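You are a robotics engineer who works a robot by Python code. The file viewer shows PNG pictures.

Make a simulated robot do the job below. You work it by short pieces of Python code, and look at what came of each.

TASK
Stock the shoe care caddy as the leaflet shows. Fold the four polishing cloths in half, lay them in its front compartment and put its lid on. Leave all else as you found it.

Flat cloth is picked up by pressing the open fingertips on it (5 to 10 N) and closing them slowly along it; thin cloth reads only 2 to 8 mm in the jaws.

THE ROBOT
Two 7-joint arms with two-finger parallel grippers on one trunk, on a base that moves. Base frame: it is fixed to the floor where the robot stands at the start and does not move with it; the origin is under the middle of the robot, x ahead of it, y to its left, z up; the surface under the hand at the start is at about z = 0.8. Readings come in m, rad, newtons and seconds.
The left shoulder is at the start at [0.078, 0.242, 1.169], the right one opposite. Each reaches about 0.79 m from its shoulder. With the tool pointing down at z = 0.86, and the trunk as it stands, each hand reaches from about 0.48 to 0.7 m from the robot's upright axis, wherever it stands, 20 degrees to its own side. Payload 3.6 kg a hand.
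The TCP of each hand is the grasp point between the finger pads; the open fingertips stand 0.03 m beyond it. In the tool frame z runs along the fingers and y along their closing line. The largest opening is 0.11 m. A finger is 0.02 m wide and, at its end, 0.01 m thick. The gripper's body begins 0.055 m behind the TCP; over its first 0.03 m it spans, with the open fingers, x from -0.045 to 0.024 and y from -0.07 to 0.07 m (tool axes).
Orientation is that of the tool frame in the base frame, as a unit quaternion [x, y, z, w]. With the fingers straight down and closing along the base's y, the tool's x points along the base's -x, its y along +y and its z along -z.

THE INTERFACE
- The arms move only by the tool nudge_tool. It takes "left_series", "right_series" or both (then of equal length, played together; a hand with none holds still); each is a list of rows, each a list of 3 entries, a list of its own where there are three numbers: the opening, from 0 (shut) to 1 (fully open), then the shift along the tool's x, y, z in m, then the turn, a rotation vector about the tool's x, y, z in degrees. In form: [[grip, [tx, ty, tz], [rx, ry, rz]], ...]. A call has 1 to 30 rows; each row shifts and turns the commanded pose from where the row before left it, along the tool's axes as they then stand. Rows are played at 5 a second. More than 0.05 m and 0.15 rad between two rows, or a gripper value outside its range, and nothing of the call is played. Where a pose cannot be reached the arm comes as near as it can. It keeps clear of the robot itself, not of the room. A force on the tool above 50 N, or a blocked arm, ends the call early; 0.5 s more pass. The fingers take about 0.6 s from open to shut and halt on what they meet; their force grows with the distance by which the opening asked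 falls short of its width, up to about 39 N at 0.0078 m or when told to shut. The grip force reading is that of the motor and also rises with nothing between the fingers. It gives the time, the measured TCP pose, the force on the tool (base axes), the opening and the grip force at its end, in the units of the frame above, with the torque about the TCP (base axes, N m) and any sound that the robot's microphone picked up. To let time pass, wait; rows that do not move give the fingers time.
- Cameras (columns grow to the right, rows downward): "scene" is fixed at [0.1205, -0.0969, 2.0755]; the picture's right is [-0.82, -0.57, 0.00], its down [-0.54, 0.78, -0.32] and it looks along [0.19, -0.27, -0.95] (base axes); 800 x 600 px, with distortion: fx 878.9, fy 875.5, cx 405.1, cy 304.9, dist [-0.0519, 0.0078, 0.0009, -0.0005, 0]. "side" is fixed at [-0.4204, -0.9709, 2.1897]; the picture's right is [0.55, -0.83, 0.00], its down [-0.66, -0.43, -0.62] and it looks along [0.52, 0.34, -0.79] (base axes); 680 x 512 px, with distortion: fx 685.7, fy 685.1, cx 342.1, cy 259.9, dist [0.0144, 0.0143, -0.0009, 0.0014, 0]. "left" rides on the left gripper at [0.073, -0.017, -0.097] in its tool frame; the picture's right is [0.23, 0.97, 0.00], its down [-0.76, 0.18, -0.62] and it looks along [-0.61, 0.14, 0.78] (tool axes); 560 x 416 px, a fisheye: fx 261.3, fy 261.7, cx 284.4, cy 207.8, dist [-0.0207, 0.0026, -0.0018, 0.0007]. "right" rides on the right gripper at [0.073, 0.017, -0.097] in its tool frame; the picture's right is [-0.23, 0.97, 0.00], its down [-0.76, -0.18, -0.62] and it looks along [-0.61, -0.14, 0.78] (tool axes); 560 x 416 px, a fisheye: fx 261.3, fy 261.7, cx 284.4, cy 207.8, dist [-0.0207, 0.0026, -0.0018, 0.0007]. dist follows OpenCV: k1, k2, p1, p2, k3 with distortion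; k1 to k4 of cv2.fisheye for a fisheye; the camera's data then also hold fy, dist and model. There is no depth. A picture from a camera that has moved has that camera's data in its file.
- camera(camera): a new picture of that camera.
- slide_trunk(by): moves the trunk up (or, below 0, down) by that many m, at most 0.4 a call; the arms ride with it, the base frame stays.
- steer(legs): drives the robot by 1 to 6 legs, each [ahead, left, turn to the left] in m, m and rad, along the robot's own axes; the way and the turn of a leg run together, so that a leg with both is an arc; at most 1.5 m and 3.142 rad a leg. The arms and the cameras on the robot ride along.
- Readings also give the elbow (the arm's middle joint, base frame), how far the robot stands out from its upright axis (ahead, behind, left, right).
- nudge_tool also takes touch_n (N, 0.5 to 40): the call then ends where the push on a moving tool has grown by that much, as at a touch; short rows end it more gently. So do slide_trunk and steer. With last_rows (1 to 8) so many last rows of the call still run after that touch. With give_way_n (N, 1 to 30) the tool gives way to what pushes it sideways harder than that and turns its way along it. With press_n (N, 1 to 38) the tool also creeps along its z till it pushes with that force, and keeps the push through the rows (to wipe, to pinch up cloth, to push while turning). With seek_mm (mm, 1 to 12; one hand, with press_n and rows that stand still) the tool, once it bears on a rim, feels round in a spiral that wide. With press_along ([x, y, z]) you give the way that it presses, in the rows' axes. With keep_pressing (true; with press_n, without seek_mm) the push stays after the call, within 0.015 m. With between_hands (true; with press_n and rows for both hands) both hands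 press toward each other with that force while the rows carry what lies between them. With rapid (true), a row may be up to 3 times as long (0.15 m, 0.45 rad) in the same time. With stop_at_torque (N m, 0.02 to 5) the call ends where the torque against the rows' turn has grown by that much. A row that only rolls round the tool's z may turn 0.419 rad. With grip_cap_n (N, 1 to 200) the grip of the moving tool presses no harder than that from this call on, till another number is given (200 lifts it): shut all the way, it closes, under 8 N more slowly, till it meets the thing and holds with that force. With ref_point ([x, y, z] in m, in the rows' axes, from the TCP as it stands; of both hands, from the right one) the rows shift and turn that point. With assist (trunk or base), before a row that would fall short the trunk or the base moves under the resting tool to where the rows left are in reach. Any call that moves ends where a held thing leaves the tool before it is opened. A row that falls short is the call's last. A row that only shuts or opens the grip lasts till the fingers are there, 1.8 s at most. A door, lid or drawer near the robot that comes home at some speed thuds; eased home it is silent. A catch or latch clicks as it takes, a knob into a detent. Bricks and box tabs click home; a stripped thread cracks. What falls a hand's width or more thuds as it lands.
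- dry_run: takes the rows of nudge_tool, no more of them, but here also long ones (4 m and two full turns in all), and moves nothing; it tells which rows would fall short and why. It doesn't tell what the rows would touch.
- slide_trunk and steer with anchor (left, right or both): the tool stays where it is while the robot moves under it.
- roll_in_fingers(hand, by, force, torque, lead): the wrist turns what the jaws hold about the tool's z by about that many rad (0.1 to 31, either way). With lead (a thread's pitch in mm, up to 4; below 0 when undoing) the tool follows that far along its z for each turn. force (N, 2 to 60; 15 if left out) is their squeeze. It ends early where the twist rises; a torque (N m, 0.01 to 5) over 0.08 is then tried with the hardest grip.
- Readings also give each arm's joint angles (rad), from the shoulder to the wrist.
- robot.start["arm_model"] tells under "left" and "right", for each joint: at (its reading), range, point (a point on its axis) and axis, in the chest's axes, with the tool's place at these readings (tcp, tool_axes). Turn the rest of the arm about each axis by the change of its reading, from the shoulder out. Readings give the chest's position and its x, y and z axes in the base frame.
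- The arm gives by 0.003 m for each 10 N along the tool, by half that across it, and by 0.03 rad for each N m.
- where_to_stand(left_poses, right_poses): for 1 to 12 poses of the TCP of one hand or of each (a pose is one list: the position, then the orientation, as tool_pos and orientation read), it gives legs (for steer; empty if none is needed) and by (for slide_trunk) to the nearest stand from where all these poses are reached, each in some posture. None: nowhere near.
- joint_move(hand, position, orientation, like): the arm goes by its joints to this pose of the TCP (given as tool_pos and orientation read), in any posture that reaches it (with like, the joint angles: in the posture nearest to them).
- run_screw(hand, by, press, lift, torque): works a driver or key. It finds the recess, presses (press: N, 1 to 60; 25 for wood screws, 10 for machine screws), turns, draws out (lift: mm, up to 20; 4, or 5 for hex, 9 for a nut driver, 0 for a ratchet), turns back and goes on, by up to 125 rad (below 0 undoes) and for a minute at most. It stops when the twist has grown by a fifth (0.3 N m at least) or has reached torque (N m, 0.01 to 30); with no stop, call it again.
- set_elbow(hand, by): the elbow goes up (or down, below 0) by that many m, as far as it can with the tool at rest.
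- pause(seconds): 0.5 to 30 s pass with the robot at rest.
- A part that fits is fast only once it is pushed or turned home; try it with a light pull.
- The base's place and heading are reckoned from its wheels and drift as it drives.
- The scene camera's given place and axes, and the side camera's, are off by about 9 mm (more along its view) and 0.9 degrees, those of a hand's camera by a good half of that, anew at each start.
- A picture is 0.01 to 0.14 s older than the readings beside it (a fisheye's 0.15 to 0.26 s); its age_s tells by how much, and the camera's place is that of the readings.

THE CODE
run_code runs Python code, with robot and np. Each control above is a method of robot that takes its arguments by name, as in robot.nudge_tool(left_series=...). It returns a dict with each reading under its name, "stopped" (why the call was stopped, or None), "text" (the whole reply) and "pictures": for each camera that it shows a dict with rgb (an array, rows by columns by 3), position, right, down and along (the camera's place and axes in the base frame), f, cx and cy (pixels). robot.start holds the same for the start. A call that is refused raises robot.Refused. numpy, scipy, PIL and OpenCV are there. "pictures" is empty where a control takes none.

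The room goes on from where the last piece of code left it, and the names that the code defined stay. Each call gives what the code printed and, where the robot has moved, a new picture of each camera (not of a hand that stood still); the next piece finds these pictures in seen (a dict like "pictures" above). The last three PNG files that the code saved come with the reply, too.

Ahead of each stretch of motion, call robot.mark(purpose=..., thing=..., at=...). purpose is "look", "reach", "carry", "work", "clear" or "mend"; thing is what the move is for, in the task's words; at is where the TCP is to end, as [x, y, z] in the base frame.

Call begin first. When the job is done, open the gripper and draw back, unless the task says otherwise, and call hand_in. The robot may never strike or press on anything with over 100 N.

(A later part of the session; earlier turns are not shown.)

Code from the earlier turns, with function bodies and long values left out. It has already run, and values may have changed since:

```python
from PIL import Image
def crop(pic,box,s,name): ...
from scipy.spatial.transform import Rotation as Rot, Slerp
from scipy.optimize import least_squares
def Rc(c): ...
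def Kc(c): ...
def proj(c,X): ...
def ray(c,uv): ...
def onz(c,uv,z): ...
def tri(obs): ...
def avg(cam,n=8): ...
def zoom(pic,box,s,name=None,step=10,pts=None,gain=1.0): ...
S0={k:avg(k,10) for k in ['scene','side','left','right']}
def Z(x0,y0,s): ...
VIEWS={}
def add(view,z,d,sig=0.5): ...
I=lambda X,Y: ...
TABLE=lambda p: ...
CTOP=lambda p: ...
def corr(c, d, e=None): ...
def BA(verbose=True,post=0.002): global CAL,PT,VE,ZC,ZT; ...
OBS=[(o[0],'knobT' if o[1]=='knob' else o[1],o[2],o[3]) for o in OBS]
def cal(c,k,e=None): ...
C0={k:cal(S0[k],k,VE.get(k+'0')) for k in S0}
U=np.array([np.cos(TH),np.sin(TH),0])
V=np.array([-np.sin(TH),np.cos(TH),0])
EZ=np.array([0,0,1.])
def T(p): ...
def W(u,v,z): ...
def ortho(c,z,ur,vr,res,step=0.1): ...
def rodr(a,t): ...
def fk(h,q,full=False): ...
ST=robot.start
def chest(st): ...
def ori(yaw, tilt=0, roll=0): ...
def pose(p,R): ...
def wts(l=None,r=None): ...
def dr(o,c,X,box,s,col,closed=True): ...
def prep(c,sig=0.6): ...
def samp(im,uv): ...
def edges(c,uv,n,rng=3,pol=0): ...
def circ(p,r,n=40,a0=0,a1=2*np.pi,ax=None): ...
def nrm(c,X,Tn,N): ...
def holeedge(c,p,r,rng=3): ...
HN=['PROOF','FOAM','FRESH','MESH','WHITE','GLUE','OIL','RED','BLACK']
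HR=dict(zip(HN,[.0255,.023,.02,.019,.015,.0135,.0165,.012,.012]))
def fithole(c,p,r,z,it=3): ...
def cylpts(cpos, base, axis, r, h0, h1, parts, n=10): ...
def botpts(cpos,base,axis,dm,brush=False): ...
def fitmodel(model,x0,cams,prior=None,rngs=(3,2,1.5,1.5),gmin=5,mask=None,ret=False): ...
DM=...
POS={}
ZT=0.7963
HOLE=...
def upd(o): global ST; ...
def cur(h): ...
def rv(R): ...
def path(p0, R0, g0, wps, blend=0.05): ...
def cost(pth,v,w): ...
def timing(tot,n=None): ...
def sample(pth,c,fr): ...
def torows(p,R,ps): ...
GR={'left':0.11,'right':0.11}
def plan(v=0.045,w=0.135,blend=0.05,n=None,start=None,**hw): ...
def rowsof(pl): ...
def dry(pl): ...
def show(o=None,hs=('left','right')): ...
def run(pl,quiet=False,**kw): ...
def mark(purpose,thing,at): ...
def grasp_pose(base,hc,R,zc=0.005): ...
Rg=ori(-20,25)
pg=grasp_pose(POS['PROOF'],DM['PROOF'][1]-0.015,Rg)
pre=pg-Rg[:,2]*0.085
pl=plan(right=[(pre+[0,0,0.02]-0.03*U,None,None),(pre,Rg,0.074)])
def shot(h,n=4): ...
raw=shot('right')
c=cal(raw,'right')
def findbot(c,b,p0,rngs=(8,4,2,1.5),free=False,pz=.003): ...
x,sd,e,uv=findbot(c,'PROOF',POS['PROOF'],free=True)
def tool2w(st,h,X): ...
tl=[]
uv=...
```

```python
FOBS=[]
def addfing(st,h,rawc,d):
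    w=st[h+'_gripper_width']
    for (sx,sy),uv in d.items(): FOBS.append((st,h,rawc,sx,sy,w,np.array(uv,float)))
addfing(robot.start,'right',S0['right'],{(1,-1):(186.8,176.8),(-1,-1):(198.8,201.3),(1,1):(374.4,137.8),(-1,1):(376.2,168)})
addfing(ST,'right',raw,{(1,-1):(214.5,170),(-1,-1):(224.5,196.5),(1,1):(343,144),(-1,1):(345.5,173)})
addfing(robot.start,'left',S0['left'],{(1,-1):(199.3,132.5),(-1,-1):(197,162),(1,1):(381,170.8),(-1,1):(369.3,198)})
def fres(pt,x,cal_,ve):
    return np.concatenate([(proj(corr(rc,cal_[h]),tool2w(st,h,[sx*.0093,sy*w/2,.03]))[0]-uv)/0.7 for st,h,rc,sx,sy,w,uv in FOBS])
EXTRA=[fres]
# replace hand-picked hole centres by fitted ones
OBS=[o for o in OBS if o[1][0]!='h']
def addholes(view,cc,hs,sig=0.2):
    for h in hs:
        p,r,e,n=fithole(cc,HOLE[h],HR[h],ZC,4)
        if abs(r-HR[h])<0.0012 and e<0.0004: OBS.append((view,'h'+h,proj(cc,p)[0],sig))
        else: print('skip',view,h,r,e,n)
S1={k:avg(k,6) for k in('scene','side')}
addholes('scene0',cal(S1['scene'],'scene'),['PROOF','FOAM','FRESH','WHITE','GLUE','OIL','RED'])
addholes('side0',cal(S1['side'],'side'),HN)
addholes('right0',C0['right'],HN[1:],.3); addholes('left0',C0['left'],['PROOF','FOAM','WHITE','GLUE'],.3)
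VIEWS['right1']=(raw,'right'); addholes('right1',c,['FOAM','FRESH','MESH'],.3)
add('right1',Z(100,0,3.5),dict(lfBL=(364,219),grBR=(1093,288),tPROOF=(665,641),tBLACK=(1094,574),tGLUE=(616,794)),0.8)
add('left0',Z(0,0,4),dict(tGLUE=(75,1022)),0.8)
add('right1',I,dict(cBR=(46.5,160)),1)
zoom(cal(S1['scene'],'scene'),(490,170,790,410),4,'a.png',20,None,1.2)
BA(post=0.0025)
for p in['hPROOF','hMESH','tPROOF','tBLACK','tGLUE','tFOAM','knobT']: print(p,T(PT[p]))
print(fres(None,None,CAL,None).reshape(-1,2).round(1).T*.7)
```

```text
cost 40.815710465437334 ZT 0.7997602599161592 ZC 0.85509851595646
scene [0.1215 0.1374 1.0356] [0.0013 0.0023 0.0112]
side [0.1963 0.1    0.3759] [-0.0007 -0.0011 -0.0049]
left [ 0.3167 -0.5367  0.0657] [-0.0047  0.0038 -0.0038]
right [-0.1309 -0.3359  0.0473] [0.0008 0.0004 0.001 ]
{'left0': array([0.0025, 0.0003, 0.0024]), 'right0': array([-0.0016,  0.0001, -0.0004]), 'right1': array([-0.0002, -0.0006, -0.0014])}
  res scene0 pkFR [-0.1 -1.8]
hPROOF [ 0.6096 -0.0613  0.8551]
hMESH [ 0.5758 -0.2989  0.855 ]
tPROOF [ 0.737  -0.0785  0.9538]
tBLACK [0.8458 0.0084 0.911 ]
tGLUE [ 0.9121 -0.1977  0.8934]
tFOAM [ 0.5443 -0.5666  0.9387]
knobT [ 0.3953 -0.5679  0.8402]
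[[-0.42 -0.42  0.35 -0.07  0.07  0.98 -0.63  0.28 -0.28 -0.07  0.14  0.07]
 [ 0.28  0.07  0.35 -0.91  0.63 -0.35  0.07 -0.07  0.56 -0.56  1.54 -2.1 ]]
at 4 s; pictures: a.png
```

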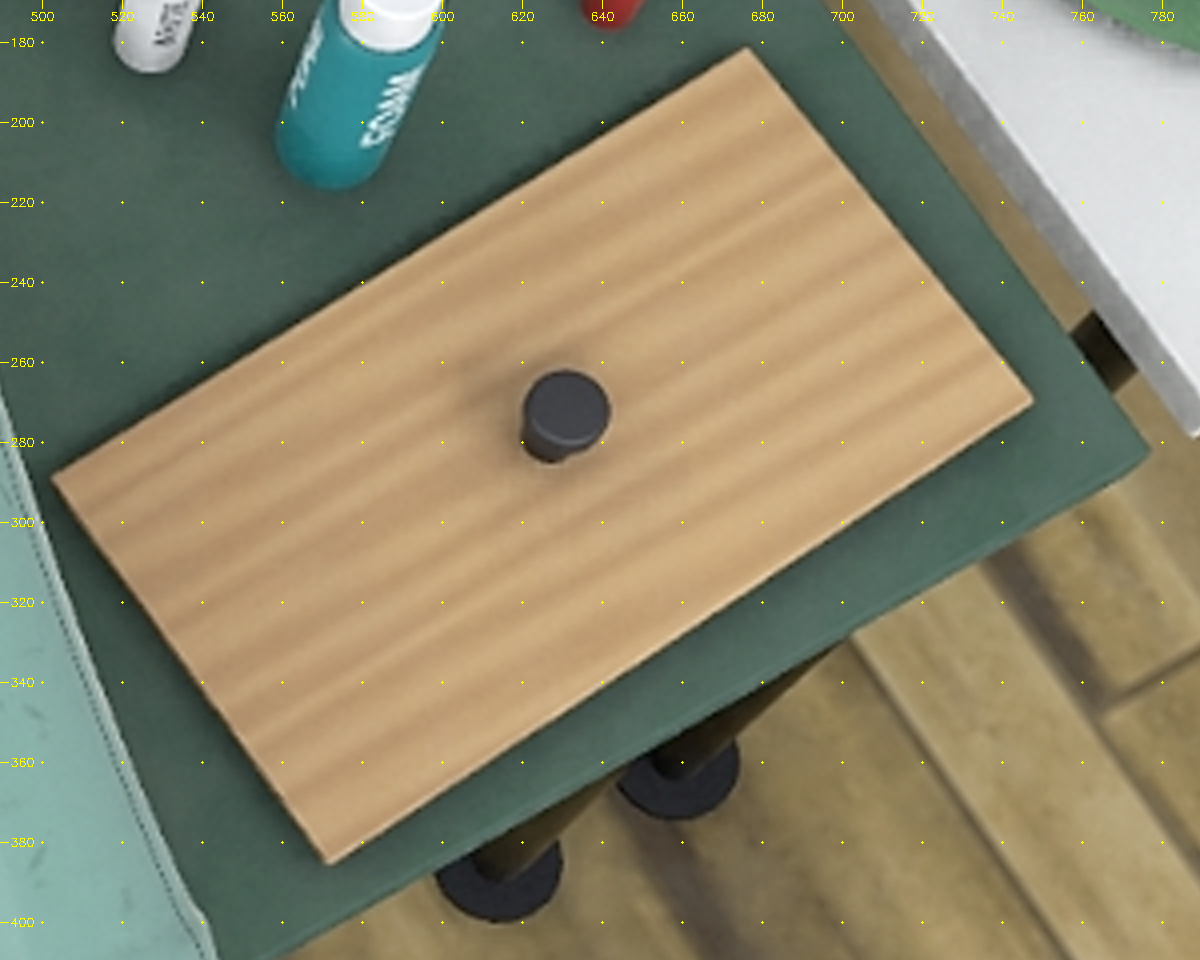

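```python
add('scene0',Z(490,170,4),dict(lidBL=(50,478),lidFR=(1034,400),knobT=(567,407),tabFR=(1150,452)))
OBS=[o for o in OBS if not(o[0]=='scene0' and o[1]=='lidFL')]; add('scene0',Z(490,170,4),dict(lidFL=(327,863)))
BA(False,post=0.0025)
def refresh():
    global C0
    C0={k:cal(S0[k],k,VE.get(k+'0')) for k in S0}
    for h in HN: HOLE[h]=PT['h'+h].copy()
    for b in HN:
        if b in('GLUE',): continue
        br=b in('RED','BLACK'); mod=lambda x,c:botpts(c['position'],x[:3],EZ,x[3:7],br)
        p0=PT['t'+b] if b in('PROOF','FOAM','FRESH','MESH','WHITE','RED','BLACK') else POS[b]+[0.003,0.001,0]
        x,sd,e=fitmodel(mod,[*p0[:2],ZT,*DM[b]],[C0['scene'],C0['side']],[.005,.005,.0003,1e-5,.003,.001,.003])
        POS[b]=x[:3]; DM[b]=x[3:]; print(b,T(x[:3]),x[3:],round(e,2))
refresh()
c=cal(raw,'right'); x,sd,e,uv=findbot(c,'PROOF',POS['PROOF']); print('hand',T(x[:3]),x[3:],sd,e)
print(T(PT['tabFR']))
```

```text
PROOF [ 0.7373 -0.078   0.8006] [0.025  0.1269 0.02   0.1511] 0.16
FOAM [ 0.5447 -0.5667  0.8005] [0.022  0.1121 0.0176 0.1361] 0.15
FRESH [ 0.7137 -0.5948  0.8002] [0.019  0.0971 0.0153 0.1214] 0.13
MESH [ 0.7666 -0.6601  0.7999] [0.017  0.0825 0.0129 0.1086] 0.13
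WHITE [ 0.6164 -0.5268  0.7998] [0.014  0.0668 0.0106 0.0926] 0.16
OIL [ 0.8554 -0.7117  0.8001] [0.0155 0.0534 0.0126 0.0769] 0.17
RED [ 0.5405 -0.6979  0.8003] [0.011  0.095  0.0142 0.1135] 0.17
BLACK [0.8446 0.0086 0.7999] [0.011  0.092  0.0154 0.1126] 0.23
hand [ 0.7355 -0.0769  0.8059] [0.025  0.1269 0.0197 0.1513] [0.0002 0.0003 0.0004 0.     0.0002 0.0001 0.0003] 0.35686098553729595
[ 0.2775 -0.7749  0.7998]
at 4 s; pictures: none, as the robot has not moved
```

```python
x,sd,e,uv=findbot(c,'PROOF',POS['PROOF'],pz=.0002); print('hand',T(x[:3]),e)
b0=(x[:3]+POS['PROOF'])/2; b0[2]=0.8
pg=grasp_pose(b0,DM['PROOF'][1]-0.015,Rg)
def grab(h,pg,Rg,cap,via=[],v=0.03):
    pl=plan(v=v,**{h:via+[(pg,Rg,None)]}); pl[h]+=[(pg,Rg,GR[h]),(pg,Rg,0.0)]
    return run(pl,grip_cap_n=cap)
mark('reach','PROOF bottle',pg)
o=grab('right',pg,Rg,20)
def inhand(c,b,p0,ax0=EZ,rngs=(6,3,2,1.5),prior=(.004,.004,.002,.03,.03),name=None,hmax=None):
    br=b in('RED','BLACK')
    def mod(x,c):
        ax=ax0+[x[3],x[4],0]; ax=ax/np.linalg.norm(ax); return botpts(c['position'],x[:3],ax,DM[b],br)
    x,sd,e=fitmodel(mod,[*p0,0,0],[c],prior,rngs); ax=ax0+[x[3],x[4],0]
    return x[:3],ax/np.linalg.norm(ax),sd,e,proj(c,mod(x,c)[0])
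rawg=shot('right'); c=cal(rawg,'right'); STg=ST
p,ax,sd,e,uv=inhand(c,'PROOF',b0); print(T(p),T(ax),sd,e)
tp,tR=cur('right'); print('tool frame',tR.T@(p-tp),tR.T@ax)
zoom(c,(170,0,400,280),4,'a.png',20,uv,1.3)
```

```text
hand [ 0.7355 -0.0769  0.8059] 0.35588526620857064
t 6.3 stopped: None
  | right joints allow a turn about the tool's z of: [4.887, -1.047]
  right T [ 0.7344 -0.0762  0.9169] F [0.3, 0.9, 1.7] Tq [0.11, -0.18, 0.01] w 0.0487 gf 14.0 elb [ 0.477 -0.221  1.235] q [-1.073, 2.545, 0.654, 1.312, -1.843, 1.047, -1.908]
  err right [0.     0.0005 0.0004] [0.28 0.03 0.33]
[ 0.7393 -0.0786  0.7991] [-0.0033  0.0065  1.    ] [0.0002 0.0003 0.0007 0.0032 0.0045] 0.11241092196801175
tool frame [ 0.0445 -0.001   0.1092] [-0.4143  0.0082 -0.9101]
at 6 s; pictures: scene, right, side, a.png
```

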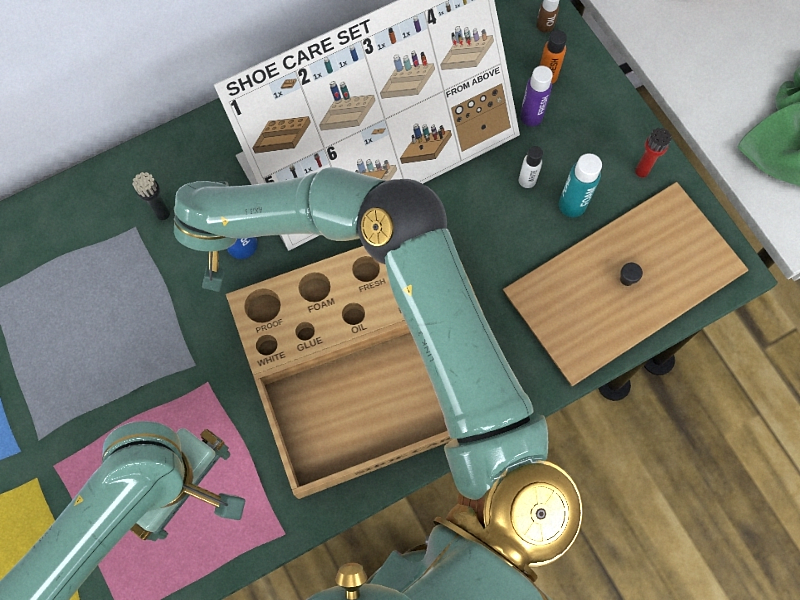

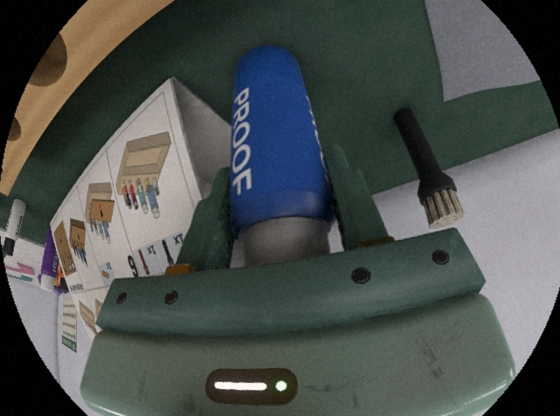

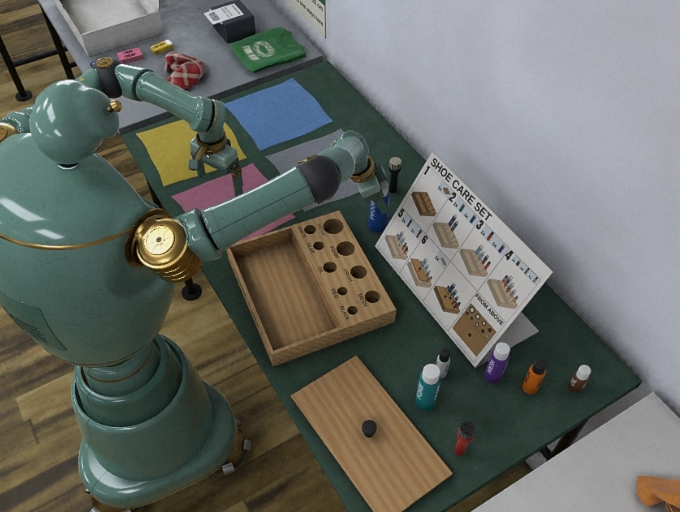

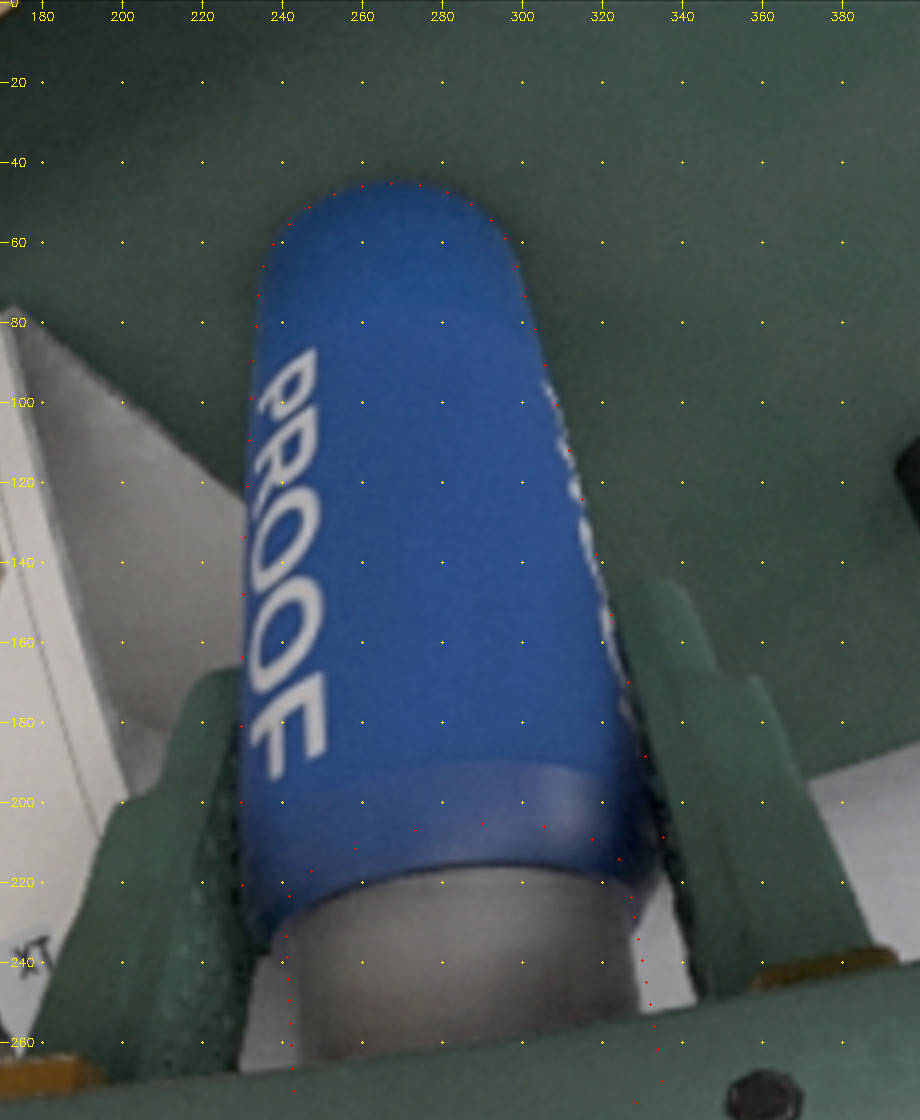

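```python
p,ax,sd,e,uv=inhand(c,'PROOF',x[:3]); print(T(p),T(ax),sd,e)
off=pg-b0  # TCP from bottle base
hov=HOLE['PROOF']+off+[0,0,0.012]
mark('carry','PROOF bottle',HOLE['PROOF']+off-[0,0,.025])
o=run(plan(right=[(pg+[0,0,0.085],Rg,None),(hov+[0,0,0.022],None,None),(hov,Rg,None)],blend=[0.03,0.02]))
def regcam(c,hs,rngs=(7,4,2,1.5),mask=None,ret=False):
    # pose of a hand camera from the caddy's holes and edges; returns corrected camera
    def mk(x):
        cc=dict(c); dR=Rot.from_rotvec(x[3:]).as_matrix(); cc['position']=c['position']+x[:3]; cc['right'],cc['down'],cc['along']=Rc(c)@dR.T; return cc
    Xs=[circ(HOLE[h],HR[h],30) for h in hs]
    for a,b in(('cBL','cBR'),('cBR','cFR'),('cFL','cBL')):
        t=np.linspace(0.03,.97,25)[:,None]; d=PT[b]-PT[a]; d/=np.linalg.norm(d); nn=np.cross(EZ,d)
        if (c['position']-PT[a])@nn<0: Xs.append((PT[a]*(1-t)+PT[b]*t,np.tile(nn,(25,1)),np.tile(d,(25,1))))
    X,N,Tn=[np.vstack([q[i] for q in Xs]) for i in range(3)]; nh=30*len(hs)
    x=np.zeros(6); prep(c)
    for rng in rngs:
        cc=mk(x); uv,n=nrm(cc,X,Tn,N); n[nh:]*=-1; e,g=edges(cc,uv,n,rng,1); ok=(g>6)&(np.hypot(uv[:,0]-c['cx'],uv[:,1]-c['cy'])<272)
        ok[nh:]&=rng<3
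        if mask is not None: ok&=mask(uv)
        wt=np.r_[np.ones(nh),0.3*np.ones(len(X)-nh)]
        f=lambda x:np.r_[((((proj(mk(x),X)-e)*n).sum(1))*wt)[ok]/0.25,x[:3]/0.006,x[3:]/0.008]
        s=least_squares(f,x,loss='cauchy',f_scale=1.5*max(1,rng/2),x_scale=0.001); x=s.x
    cc=mk(x); print(' reg shift',T(x[:3]),'rot',np.degrees(x[3:]).round(2),'med',round(np.median(np.abs(s.fun))*.25,2),'n',ok.sum())
    return cc,proj(cc,X)[ok]
def bodymask(h):
    if h=='right': return lambda uv: uv[:,1]<275-(uv[:,0]-110)*0.148
    return lambda uv: uv[:,1]<210+(uv[:,0]-130)*0.148
rawh=shot('right'); c=cal(rawh,'right'); cs={k:cal(avg(k,4),k) for k in('scene','side')}
cc,uvh=regcam(c,HN,mask=bodymask('right'))
p,ax,sd,e,uv=inhand(cc,'PROOF',cur('right')[0]-off); print('hand',T(p-HOLE['PROOF']),T(ax),sd,e)
zoom(cc,(100,0,420,280),4,'a.png',20,np.vstack([uv,uvh]),1.3)
col=[]
for k in cs:
    m=proj(cs[k],p+[0,0,.04])[0]; col.append(zoom(cs[k],(m[0]-35,m[1]-42,m[0]+35,m[1]+42),7,None,0,proj(cs[k],botpts(cs[k]['position'],p,ax,DM['PROOF'])[0]),1.3)[:580,:480])
Image.fromarray(np.hstack(col)).save('b.png')
```

```text
[ 0.738  -0.0777  0.8014] [ 0.0354 -0.0168  0.9992] [0.0001 0.0001 0.0002 0.0016 0.0019] 0.2915827665521106
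t 8.2 stopped: None
  | right joints allow a turn about the tool's z of: [4.712, -1.396]
  right T [ 0.6077 -0.06    0.9833] F [-0.4, 0.0, -1.5] Tq [0.02, -0.03, 0.03] w 0.0483 gf 18.7 elb [ 0.446 -0.268  1.299] q [-0.771, 2.431, 0.665, 1.925, -2.084, 1.326, -1.595]
  err right [ 0.0001  0.0005 -0.0003] [-0.17  0.19 -0.14]
 reg shift [-0.0018  0.0004 -0.0045] rot [-0.79  0.12  0.18] med 0.12 n 274
hand [ 0.0006 -0.003   0.0098] [0.0273 0.0048 0.9996] [0.0001 0.0001 0.0002 0.0014 0.0017] 0.2467035636550453
at 8 s; pictures: scene, right, side, a.png, b.png
```

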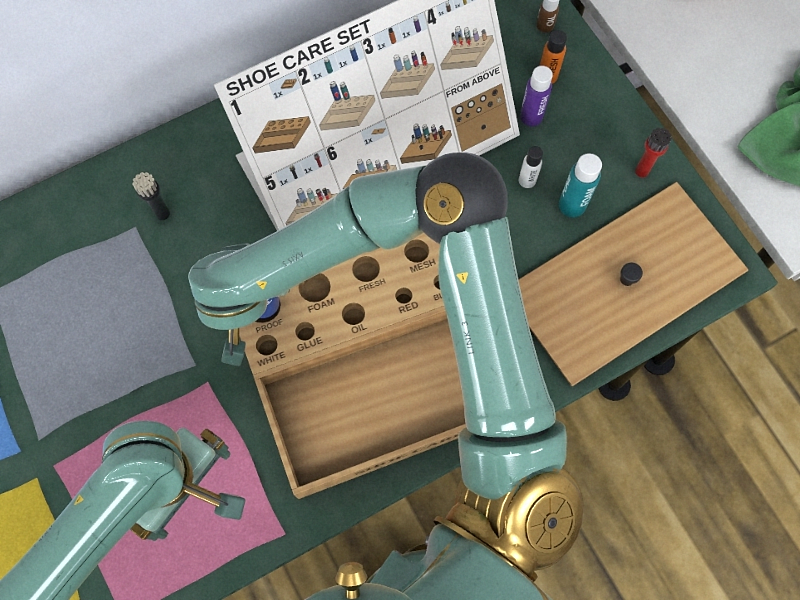

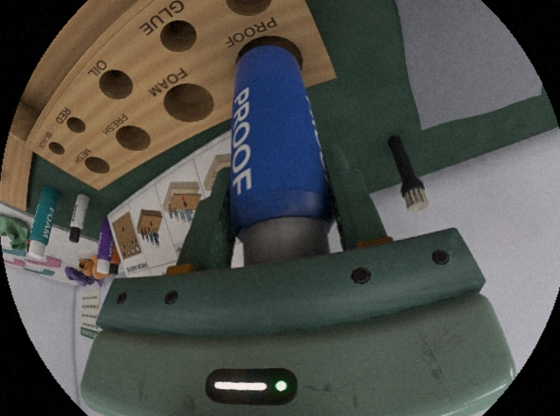

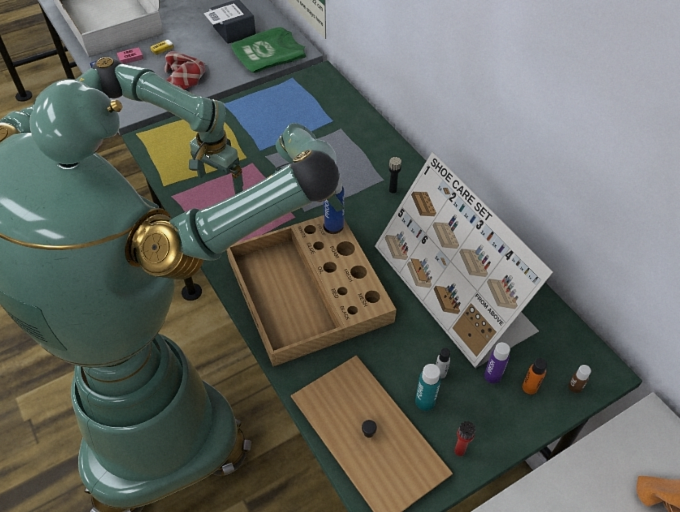

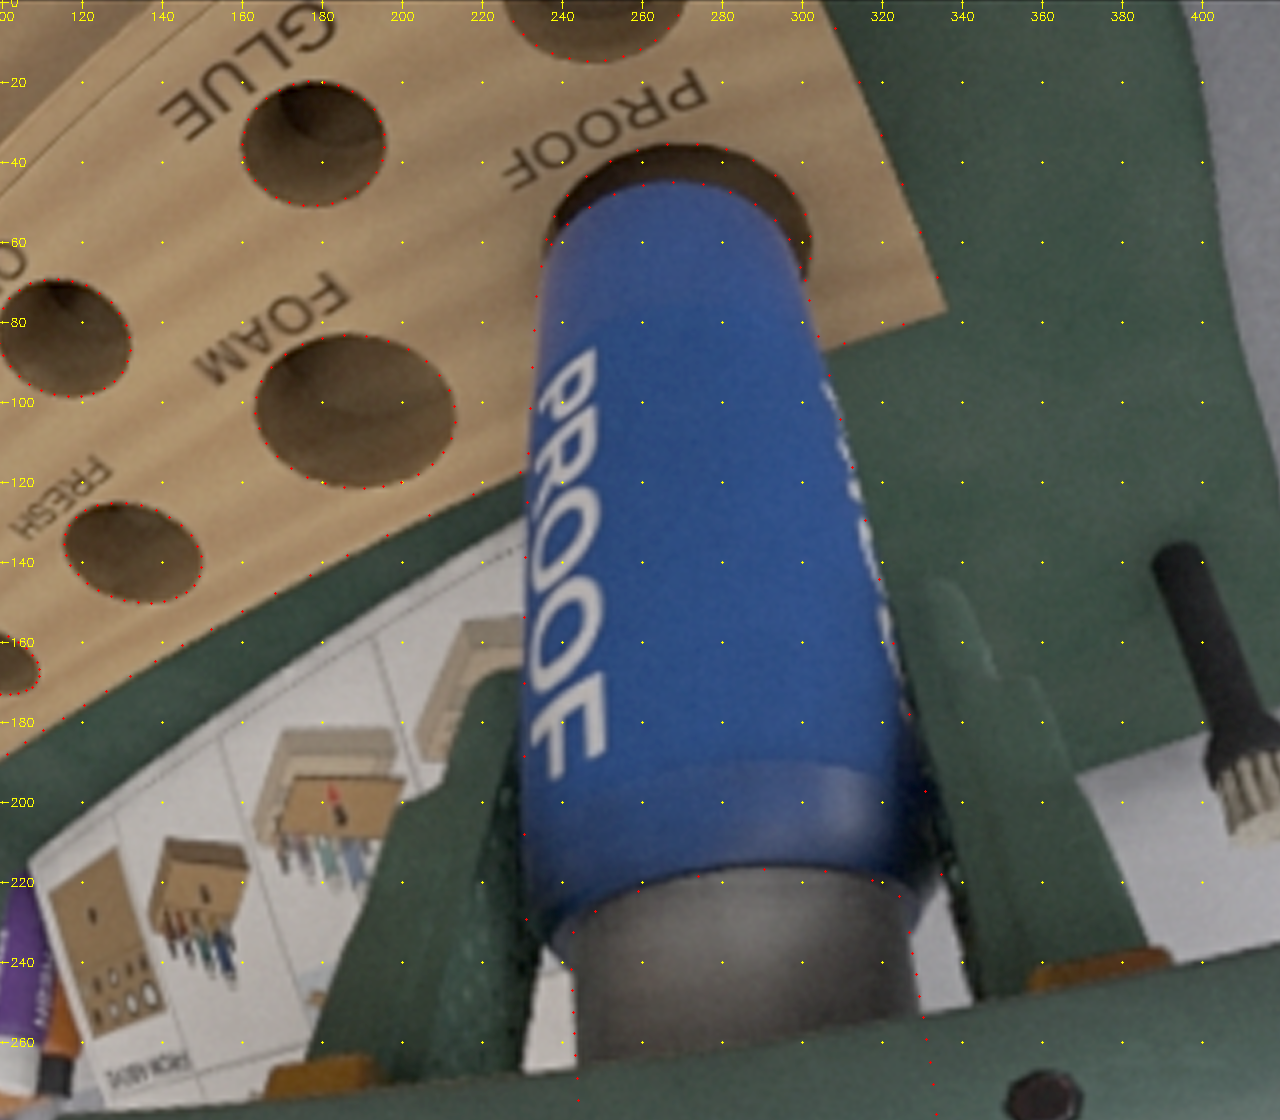

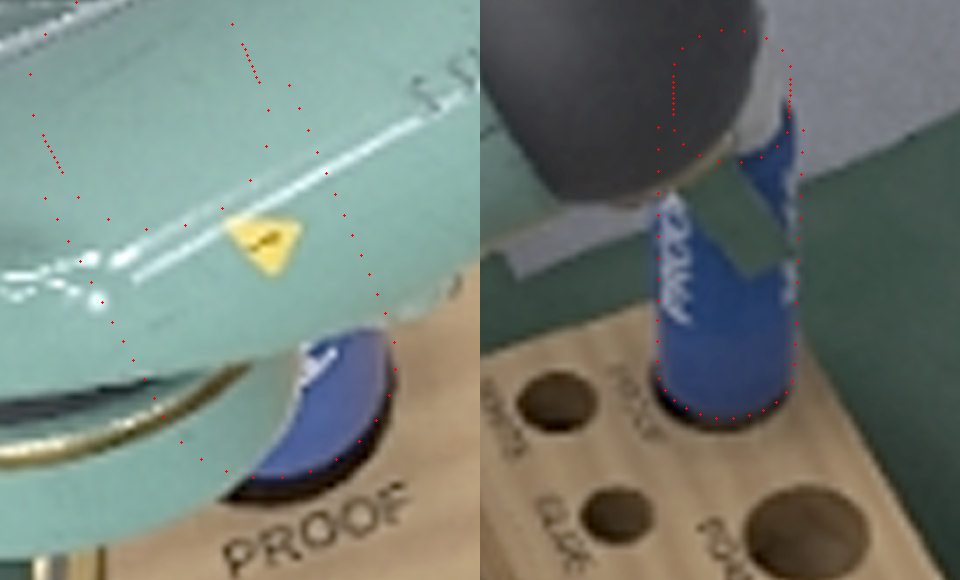

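```python
def seghit(cpos,X,a,b,r):
    # does the sight line cpos->X pass within r of the segment a-b
    t=np.linspace(0,1,12)[:,None]; Q=a*(1-t)+b*t; D=X-cpos; L=np.linalg.norm(D,axis=1); D=D/L[:,None]
    s=np.clip((Q-cpos)@D.T,0,L[None]); dist=np.linalg.norm(cpos+s[...,None]*D[None]-Q[:,None],axis=2); return dist.min(0)<r
def armsegs(st):
    cp,cR=chest(st); out=[]
    for h in('left','right'):
        p,R,ps,ax=fk(h,st[h+'_joint angles'],True); ps=cp+ps@cR.T; p=cp+cR@p; R=cR@R
        out+=[(ps[1],ps[3],.06),(ps[3],ps[4],.055),(ps[4],ps[5],.045),(ps[5],p-.09*R[:,2],.045),(p-.08*R[:,2]-.045*R[:,1],p-.08*R[:,2]+.045*R[:,1],.035)]
    return out
def occl(st,h,shift=0):
    sg=armsegs(st)
    def m(c,X,uv):
        if c['model']=='fisheye': return bodymask(h)(uv)
        ok=np.ones(len(X),bool)
        for a,b,r in sg: ok&=~seghit(c['position'],X-shift,a,b,r)
        return ok
    return m
def inhand2(cams,b,p0,ax0=EZ,mask=None,rngs=(6,3,2,1.5),prior=(.004,.004,.003,.02,.02,.0003),hmax=None):
    rb,hb=DM[b][:2]; hm=hmax or hb-0.02
    def mod(x,c):
        ax=ax0+[x[3],x[4],0]; ax=ax/np.linalg.norm(ax); return cylpts(c['position'],x[:3],ax,rb+x[5],0,hm,'sb',20)
    x,sd,e=fitmodel(mod,[*p0,0,0,0],cams,prior,rngs,mask=mask); ax=ax0+[x[3],x[4],0]
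    print(' dr %.4f'%x[5],'sd',sd,'e %.2f'%e)
    return x[:3],ax/np.linalg.norm(ax),[proj(c,mod(x,c)[0]) for c in cams]
for cams in([cc],[cc,cs['side']],[cc,cs['side'],cs['scene']]):
    p,ax,uvs=inhand2(cams,'PROOF',cur('right')[0]-off-[0,0,.003],mask=occl(ST,'right')); print(T(p-HOLE['PROOF']),T(ax))
def tiles(cams,uvs,p,name='a.png'):
    col=[]
    for c,uv in zip(cams,uvs):
        m=proj(c,p+[0,0,.02])[0]; s=3 if c['model']=='fisheye' else 7
        col.append(zoom(c,(m[0]-200/s,m[1]-250/s,m[0]+204/s+1,m[1]+254/s+1),s,None,0,uv,1.3)[:490,:390])
    Image.fromarray(np.hstack(col)).save(name)
tiles(cams,uvs,p)
```

```text
dr -0.0002 sd [0.001  0.0014 0.0029 0.004  0.006  0.0004] e 0.34
[ 0.0039 -0.0053 -0.0148] [0.0246 0.0223 0.9994]
 dr -0.0012 sd [0.0001 0.0002 0.0004 0.0025 0.0032 0.0001] e 0.40
[-0.0017 -0.0017 -0.002 ] [0.019  0.0151 0.9997]
 dr -0.0012 sd [0.0001 0.0002 0.0004 0.0022 0.0034 0.0001] e 0.36
[-0.0019 -0.0012 -0.0021] [0.0221 0.009  0.9997]
at 8 s; pictures: a.png
```

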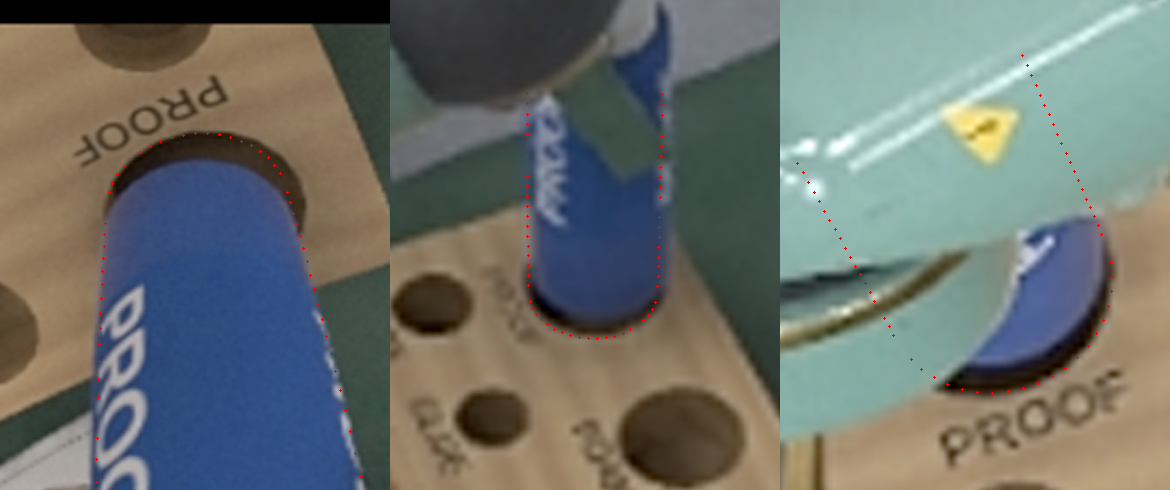

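```python
CW=dict(PROOF=(-1,0,1),FOAM=(-1,.4,.6),FRESH=(.2,-1,.8),MESH=(1,-.3,-.7),GLUE=(.4,.6,-1),RED=(1,-1,0),WHITE=(0,0,1))
def colcam(c,b):
    if b not in CW: return c
    d=dict(c); f=prep(c); s=f@np.array(CW[b],float); d['_f']=np.repeat(s[...,None],3,2); return d
for cams in([cc],[cc,cs['side']],[cc,cs['side'],cs['scene']]):
  for colr in(0,1):
    cm=[colcam(q,'PROOF') if colr else q for q in cams]
    p,ax,uvs=inhand2(cm,'PROOF',HOLE['PROOF']+W(.0006,-.003,.0098),mask=occl(ST,'right'),rngs=(2,1.5,1.5)); print(T(p-HOLE['PROOF']),T(ax))
tiles(cams,uvs,p)
```

```text
dr -0.0003 sd [0.0015 0.0022 0.004  0.0036 0.0046 0.0006] e 0.16
[ 0.0024 -0.004   0.0056] [-0.0103  0.0213  0.9997]
 dr -0.0003 sd [0.0012 0.0018 0.0033 0.0031 0.0042 0.0005] e 0.20
[ 0.0023 -0.0039  0.0058] [-0.0016  0.0106  0.9999]
 dr -0.0007 sd [0.0002 0.0002 0.0005 0.0025 0.0036 0.0001] e 0.26
[ 0.0013 -0.0032  0.0077] [-0.0218  0.0309  0.9993]
 dr -0.0008 sd [0.0001 0.0001 0.0002 0.0024 0.0029 0.0001] e 0.18
[ 0.0003 -0.0028  0.009 ] [-0.0046  0.0129  0.9999]
 dr -0.0007 sd [0.0002 0.0002 0.0005 0.0024 0.0032 0.0001] e 0.22
[ 0.0012 -0.0032  0.0079] [-0.022   0.0306  0.9993]
 dr -0.0008 sd [0.0001 0.0001 0.0002 0.0023 0.0029 0.    ] e 0.17
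[ 0.0004 -0.0028  0.009 ] [-0.0047  0.0127  0.9999]
at 8 s; pictures: a.png
```

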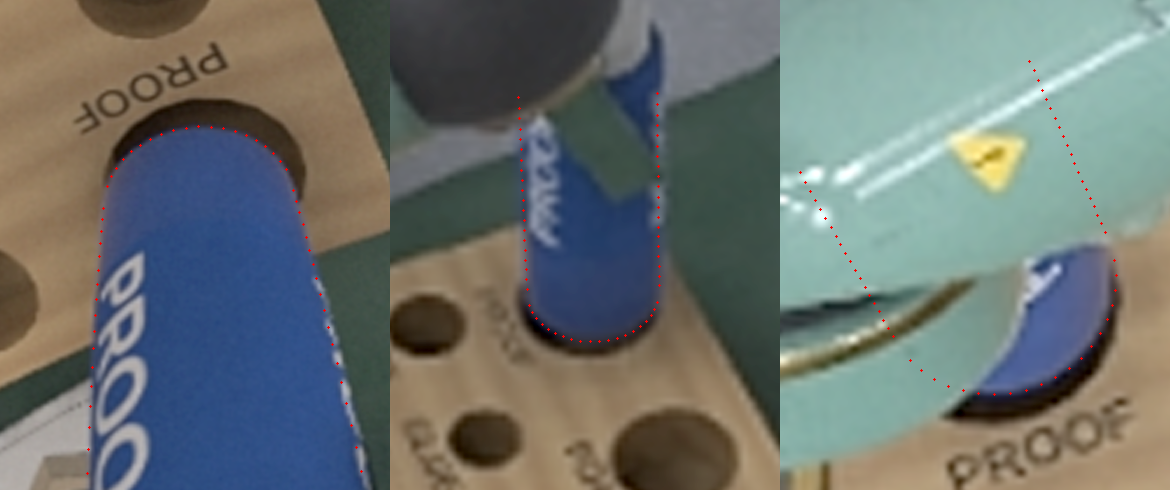

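```python
def insert(h,d,ax=EZ,touch=5,depth=0.025,extra=0.003):
    # d: bottle base minus hole centre
    tp,tR=cur(h); a=tp-[d[0],d[1],0]-EZ*max(d[2]-0.006,0.001); b=a.copy(); b[2]=tp[2]-d[2]-depth-extra
    n=max(2,int(np.ceil((a[2]-b[2])/0.005)))
    ps=[(tp*.4+a*.6,tR,0.),(a,tR,0.)]+[(a+(b-a)*(i+1)/n,tR,0.) for i in range(n)]
    o=run({h:ps},touch_n=touch); print(' base now',round(d[2]+cur(h)[0][2]-tp[2],4),'under the top'); return o
o=insert('right',W(.0005,-.0028,.009))
```

```text
t 10.4 stopped: None
  | right joints allow a turn about the tool's z of: [4.712, -1.571]
  right T [ 0.6065 -0.0573  0.947 ] F [-0.2, -0.6, 2.3] Tq [-0.04, -0.09, 0.0] w 0.0483 gf 18.4 elb [ 0.456 -0.257  1.282] q [-0.859, 2.457, 0.651, 1.913, -2.145, 1.269, -1.497]
  err right [-0.0007 -0.      0.0007] [-0.22 -0.3  -0.14]
 base now -0.0273 under the top
at 10 s; pictures: scene, right, side
```

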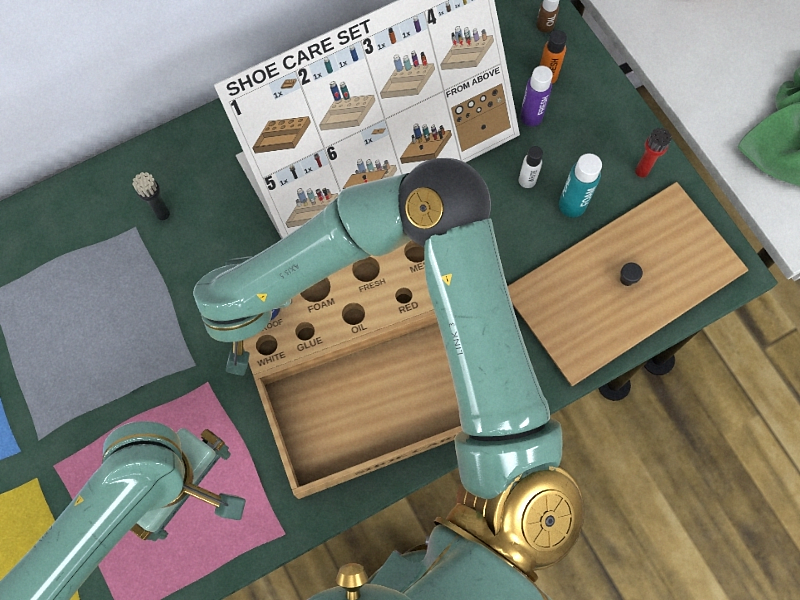

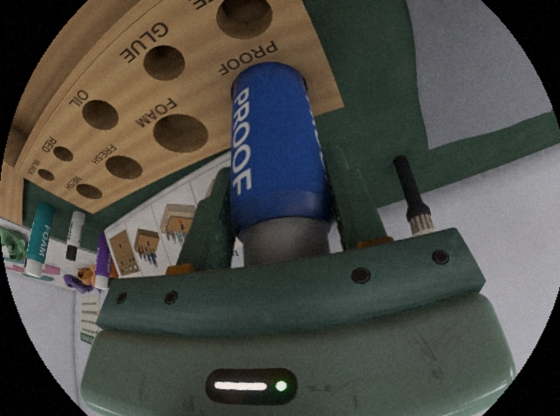

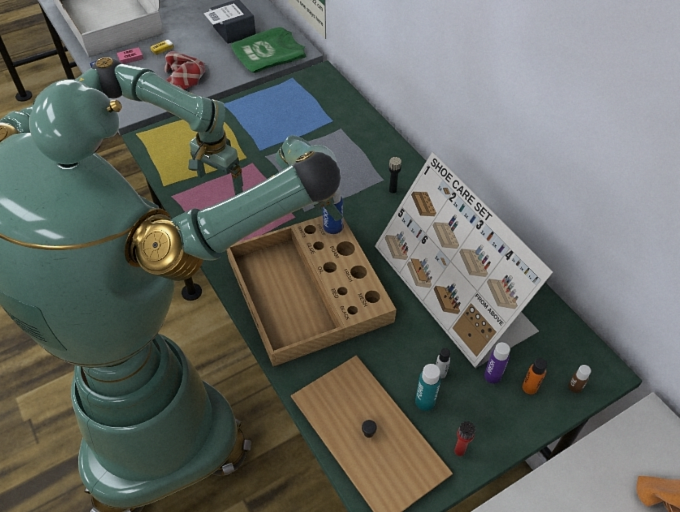

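```python
DM['PROOF']=np.array([.0243,.130,.0195,.154])
def release(h,w,thing):
    tp,tR=cur(h); mark('clear',thing,tp-tR[:,2]*0.08); return run({h:[(tp,tR,w)]},quiet=True)
def pregrasp(b,R,hc,back=0.085,zc=0.005):
    pg=grasp_pose(POS[b],hc,R,zc); return pg,pg-R[:,2]*back
Rg=ori(-20,25); hc=DM['FOAM'][1]-0.013; pg,pre=pregrasp('FOAM',Rg,hc)
release('right',0.068,'PROOF bottle'); tp,tR=cur('right')
pl=plan(right=[(tp-tR[:,2]*0.105,tR,0.068),(pre+[0,0,0.04]-0.02*U,None,None),(pre,Rg,0.068)],blend=[0.03,0.05])
mark('reach','FOAM bottle',pg); o=run(pl)
raw=shot('right'); c=cal(raw,'right')
def findbot2(c,b,p0,rngs=(8,4,2,1.5)):
    # bottle upright on the table, heights tied to the table; sizes nearly known
    br=b in('RED','BLACK'); mod=lambda x,c:botpts(c['position'],x[:3],EZ,x[3:7],br)
    best=None
    for dz in(0,.004):
        x,sd,e=fitmodel(mod,[*(p0+EZ*dz),*DM[b]],[c],[.01,.01,.002,.0005,.002,.0005,.002],rngs)
        print(' ',b,T(x[:3]-p0),x[3:],sd[:3],round(e,2))
        if best is None or e<best[1]: best=(x,e)
    x=best[0]; return x,proj(c,mod(x,c)[0])
x,uv=findbot2(c,'FOAM',POS['FOAM'])
zoom(c,(170,0,420,260),3,'a.png',20,uv,1.3)
```

```text
t 15.4 stopped: None
  | right joints allow a turn about the tool's z of: [6.109, 0.0]
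  right T [ 0.508  -0.5539  0.9795] F [-0.4, 0.0, 0.6] Tq [0.02, -0.03, 0.01] w 0.0685 gf 0.1 elb [ 0.173 -0.482  1.273] q [1.056, 2.206, -1.429, 1.754, -1.621, 0.805, -2.958]
  err right [-0.001  -0.0002 -0.0017] [0.33 0.01 0.12]
  FOAM [0.0023 0.0003 0.0018] [0.0222 0.1127 0.0177 0.1373] [0.0008 0.001  0.002 ] 0.13
  FOAM [0.0011 0.0008 0.0038] [0.0221 0.1117 0.0175 0.1361] [0.0006 0.0008 0.0015] 0.11
at 15 s; pictures: scene, right, side, a.png
```

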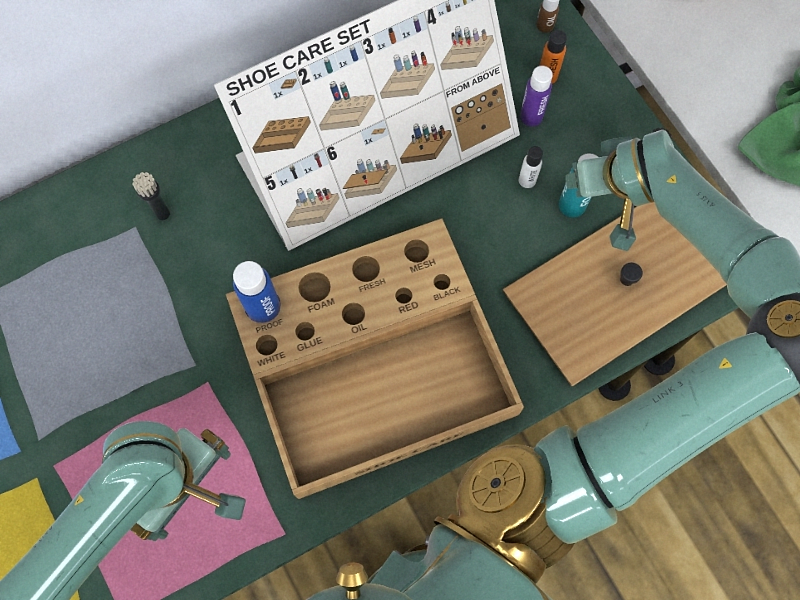

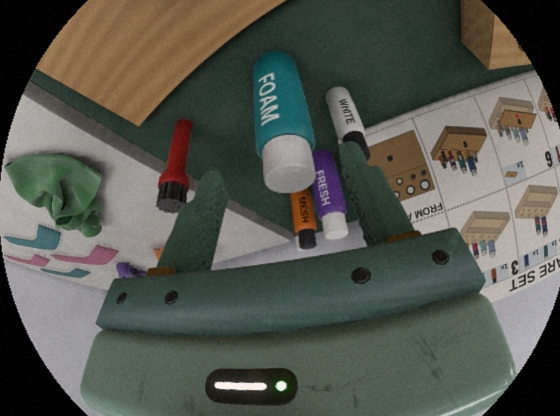

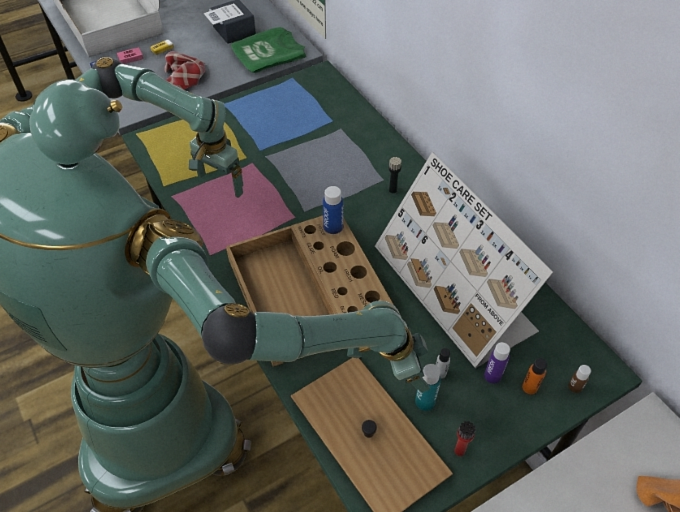

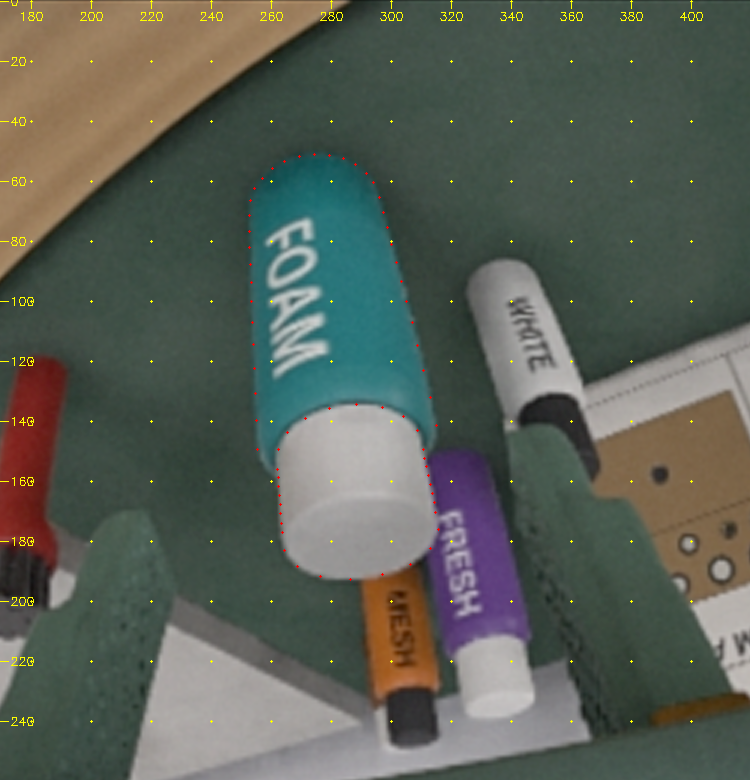

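```python
Rg=ori(-26,25); b0=x[:3].copy(); pg=grasp_pose(b0,hc,Rg); off=pg-b0
o=grab('right',pg,Rg,20)
assert 0.04<o['right_gripper_width']<0.047
DM['FOAM'][0]=o['right_gripper_width']/2
hov=HOLE['FOAM']+off+[0,0,0.018]
Rh=ori(-26,25)
pl=plan(right=[(pg+[0,0,0.10]-0.01*U,Rg,None),(hov+[0,0,0.025]-0.01*U-0.04*V,None,None),(hov,Rh,None)],blend=[0.05,0.04])
mark('carry','FOAM bottle',HOLE['FOAM']+off-[0,0,.025]); o=run(pl)
def athole(h,b,offt,skip=(),cams=('side','scene'),dz=-0.003,hmax=None,rngs=(4,2,1.5,1.5),shift=np.zeros(3),pri=None):
    global cc,cs,rawh,REG
    rawh=shot(h); c=cal(rawh,h); c['position']=c['position']+shift; cs={k:cal(avg(k,4),k) for k in cams}
    cc,uvh=regcam(c,[q for q in HN if q not in skip],mask=bodymask(h))
    dR=Rc(cc).T@Rc(c); tp,tR=cur(h); p0=cc['position']+dR@(tp+shift+tR@offt-c['position']); REG=(dR,cc['position']+dR@(tp+shift-c['position'])-tp)
    print(' true-told TCP',T(REG[1]),'expected base',T(p0-HOLE[b]))
    al=[cc]+list(cs.values())
    for cm in([cc],al):
        p,ax,uvs=inhand2([colcam(q,b) for q in cm],b,p0,mask=occl(ST,h,REG[1]),rngs=rngs,hmax=hmax,prior=pri or(.003,.003,.002,.012,.012,.0004)); print(len(cm),T(p-HOLE[b]),T(ax))
    uvs[0]=np.vstack([uvs[0],uvh]); tiles(al,uvs,p); return p-HOLE[b],ax
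d,ax=athole('right','FOAM',Rg.T@-off,skip=['PROOF'])
```

```text
t 18.0 stopped: None
  | right joints allow a turn about the tool's z of: [6.283, -0.349]
  right T [ 0.5445 -0.5642  0.9074] F [0.3, 0.2, 0.1] Tq [0.01, -0.04, -0.01] w 0.0428 gf 12.9 elb [ 0.232 -0.487  1.236] q [1.005, 1.986, -1.513, 1.585, -1.731, 0.675, -2.688]
  err right [ 0.0005  0.0008 -0.0006] [-0.19 -0.02 -0.3 ]
t 21.4 stopped: None
  | right joints allow a turn about the tool's z of: [5.061, -1.047]
  right T [ 0.5954 -0.1401  0.9767] F [0.3, -0.5, -1.5] Tq [0.08, 0.06, 0.01] w 0.0422 gf 17.4 elb [ 0.42  -0.375  1.128] q [1.401, 1.162, -1.237, 2.059, -2.845, 2.142, -2.178]
  err right [-0.0012 -0.0004 -0.0001] [0.16 0.11 0.15]
 reg shift [-0.0015  0.0015 -0.0041] rot [-0.82  0.15  0.33] med 0.14 n 202
 true-told TCP [-0.001   0.0012 -0.0029] expected base [-0.0021 -0.0004  0.015 ]
 dr -0.0004 sd [0.0011 0.0021 0.0036 0.0035 0.0053 0.0005] e 0.20
1 [-0.0028 -0.0009  0.0064] [-0.0135  0.0264  0.9996]
 dr -0.0004 sd [0.0011 0.0021 0.0036 0.0035 0.0053 0.0005] e 0.20
3 [-0.0028 -0.0009  0.0064] [-0.0134  0.0264  0.9996]
at 21 s; pictures: scene, right, side, a.png
```

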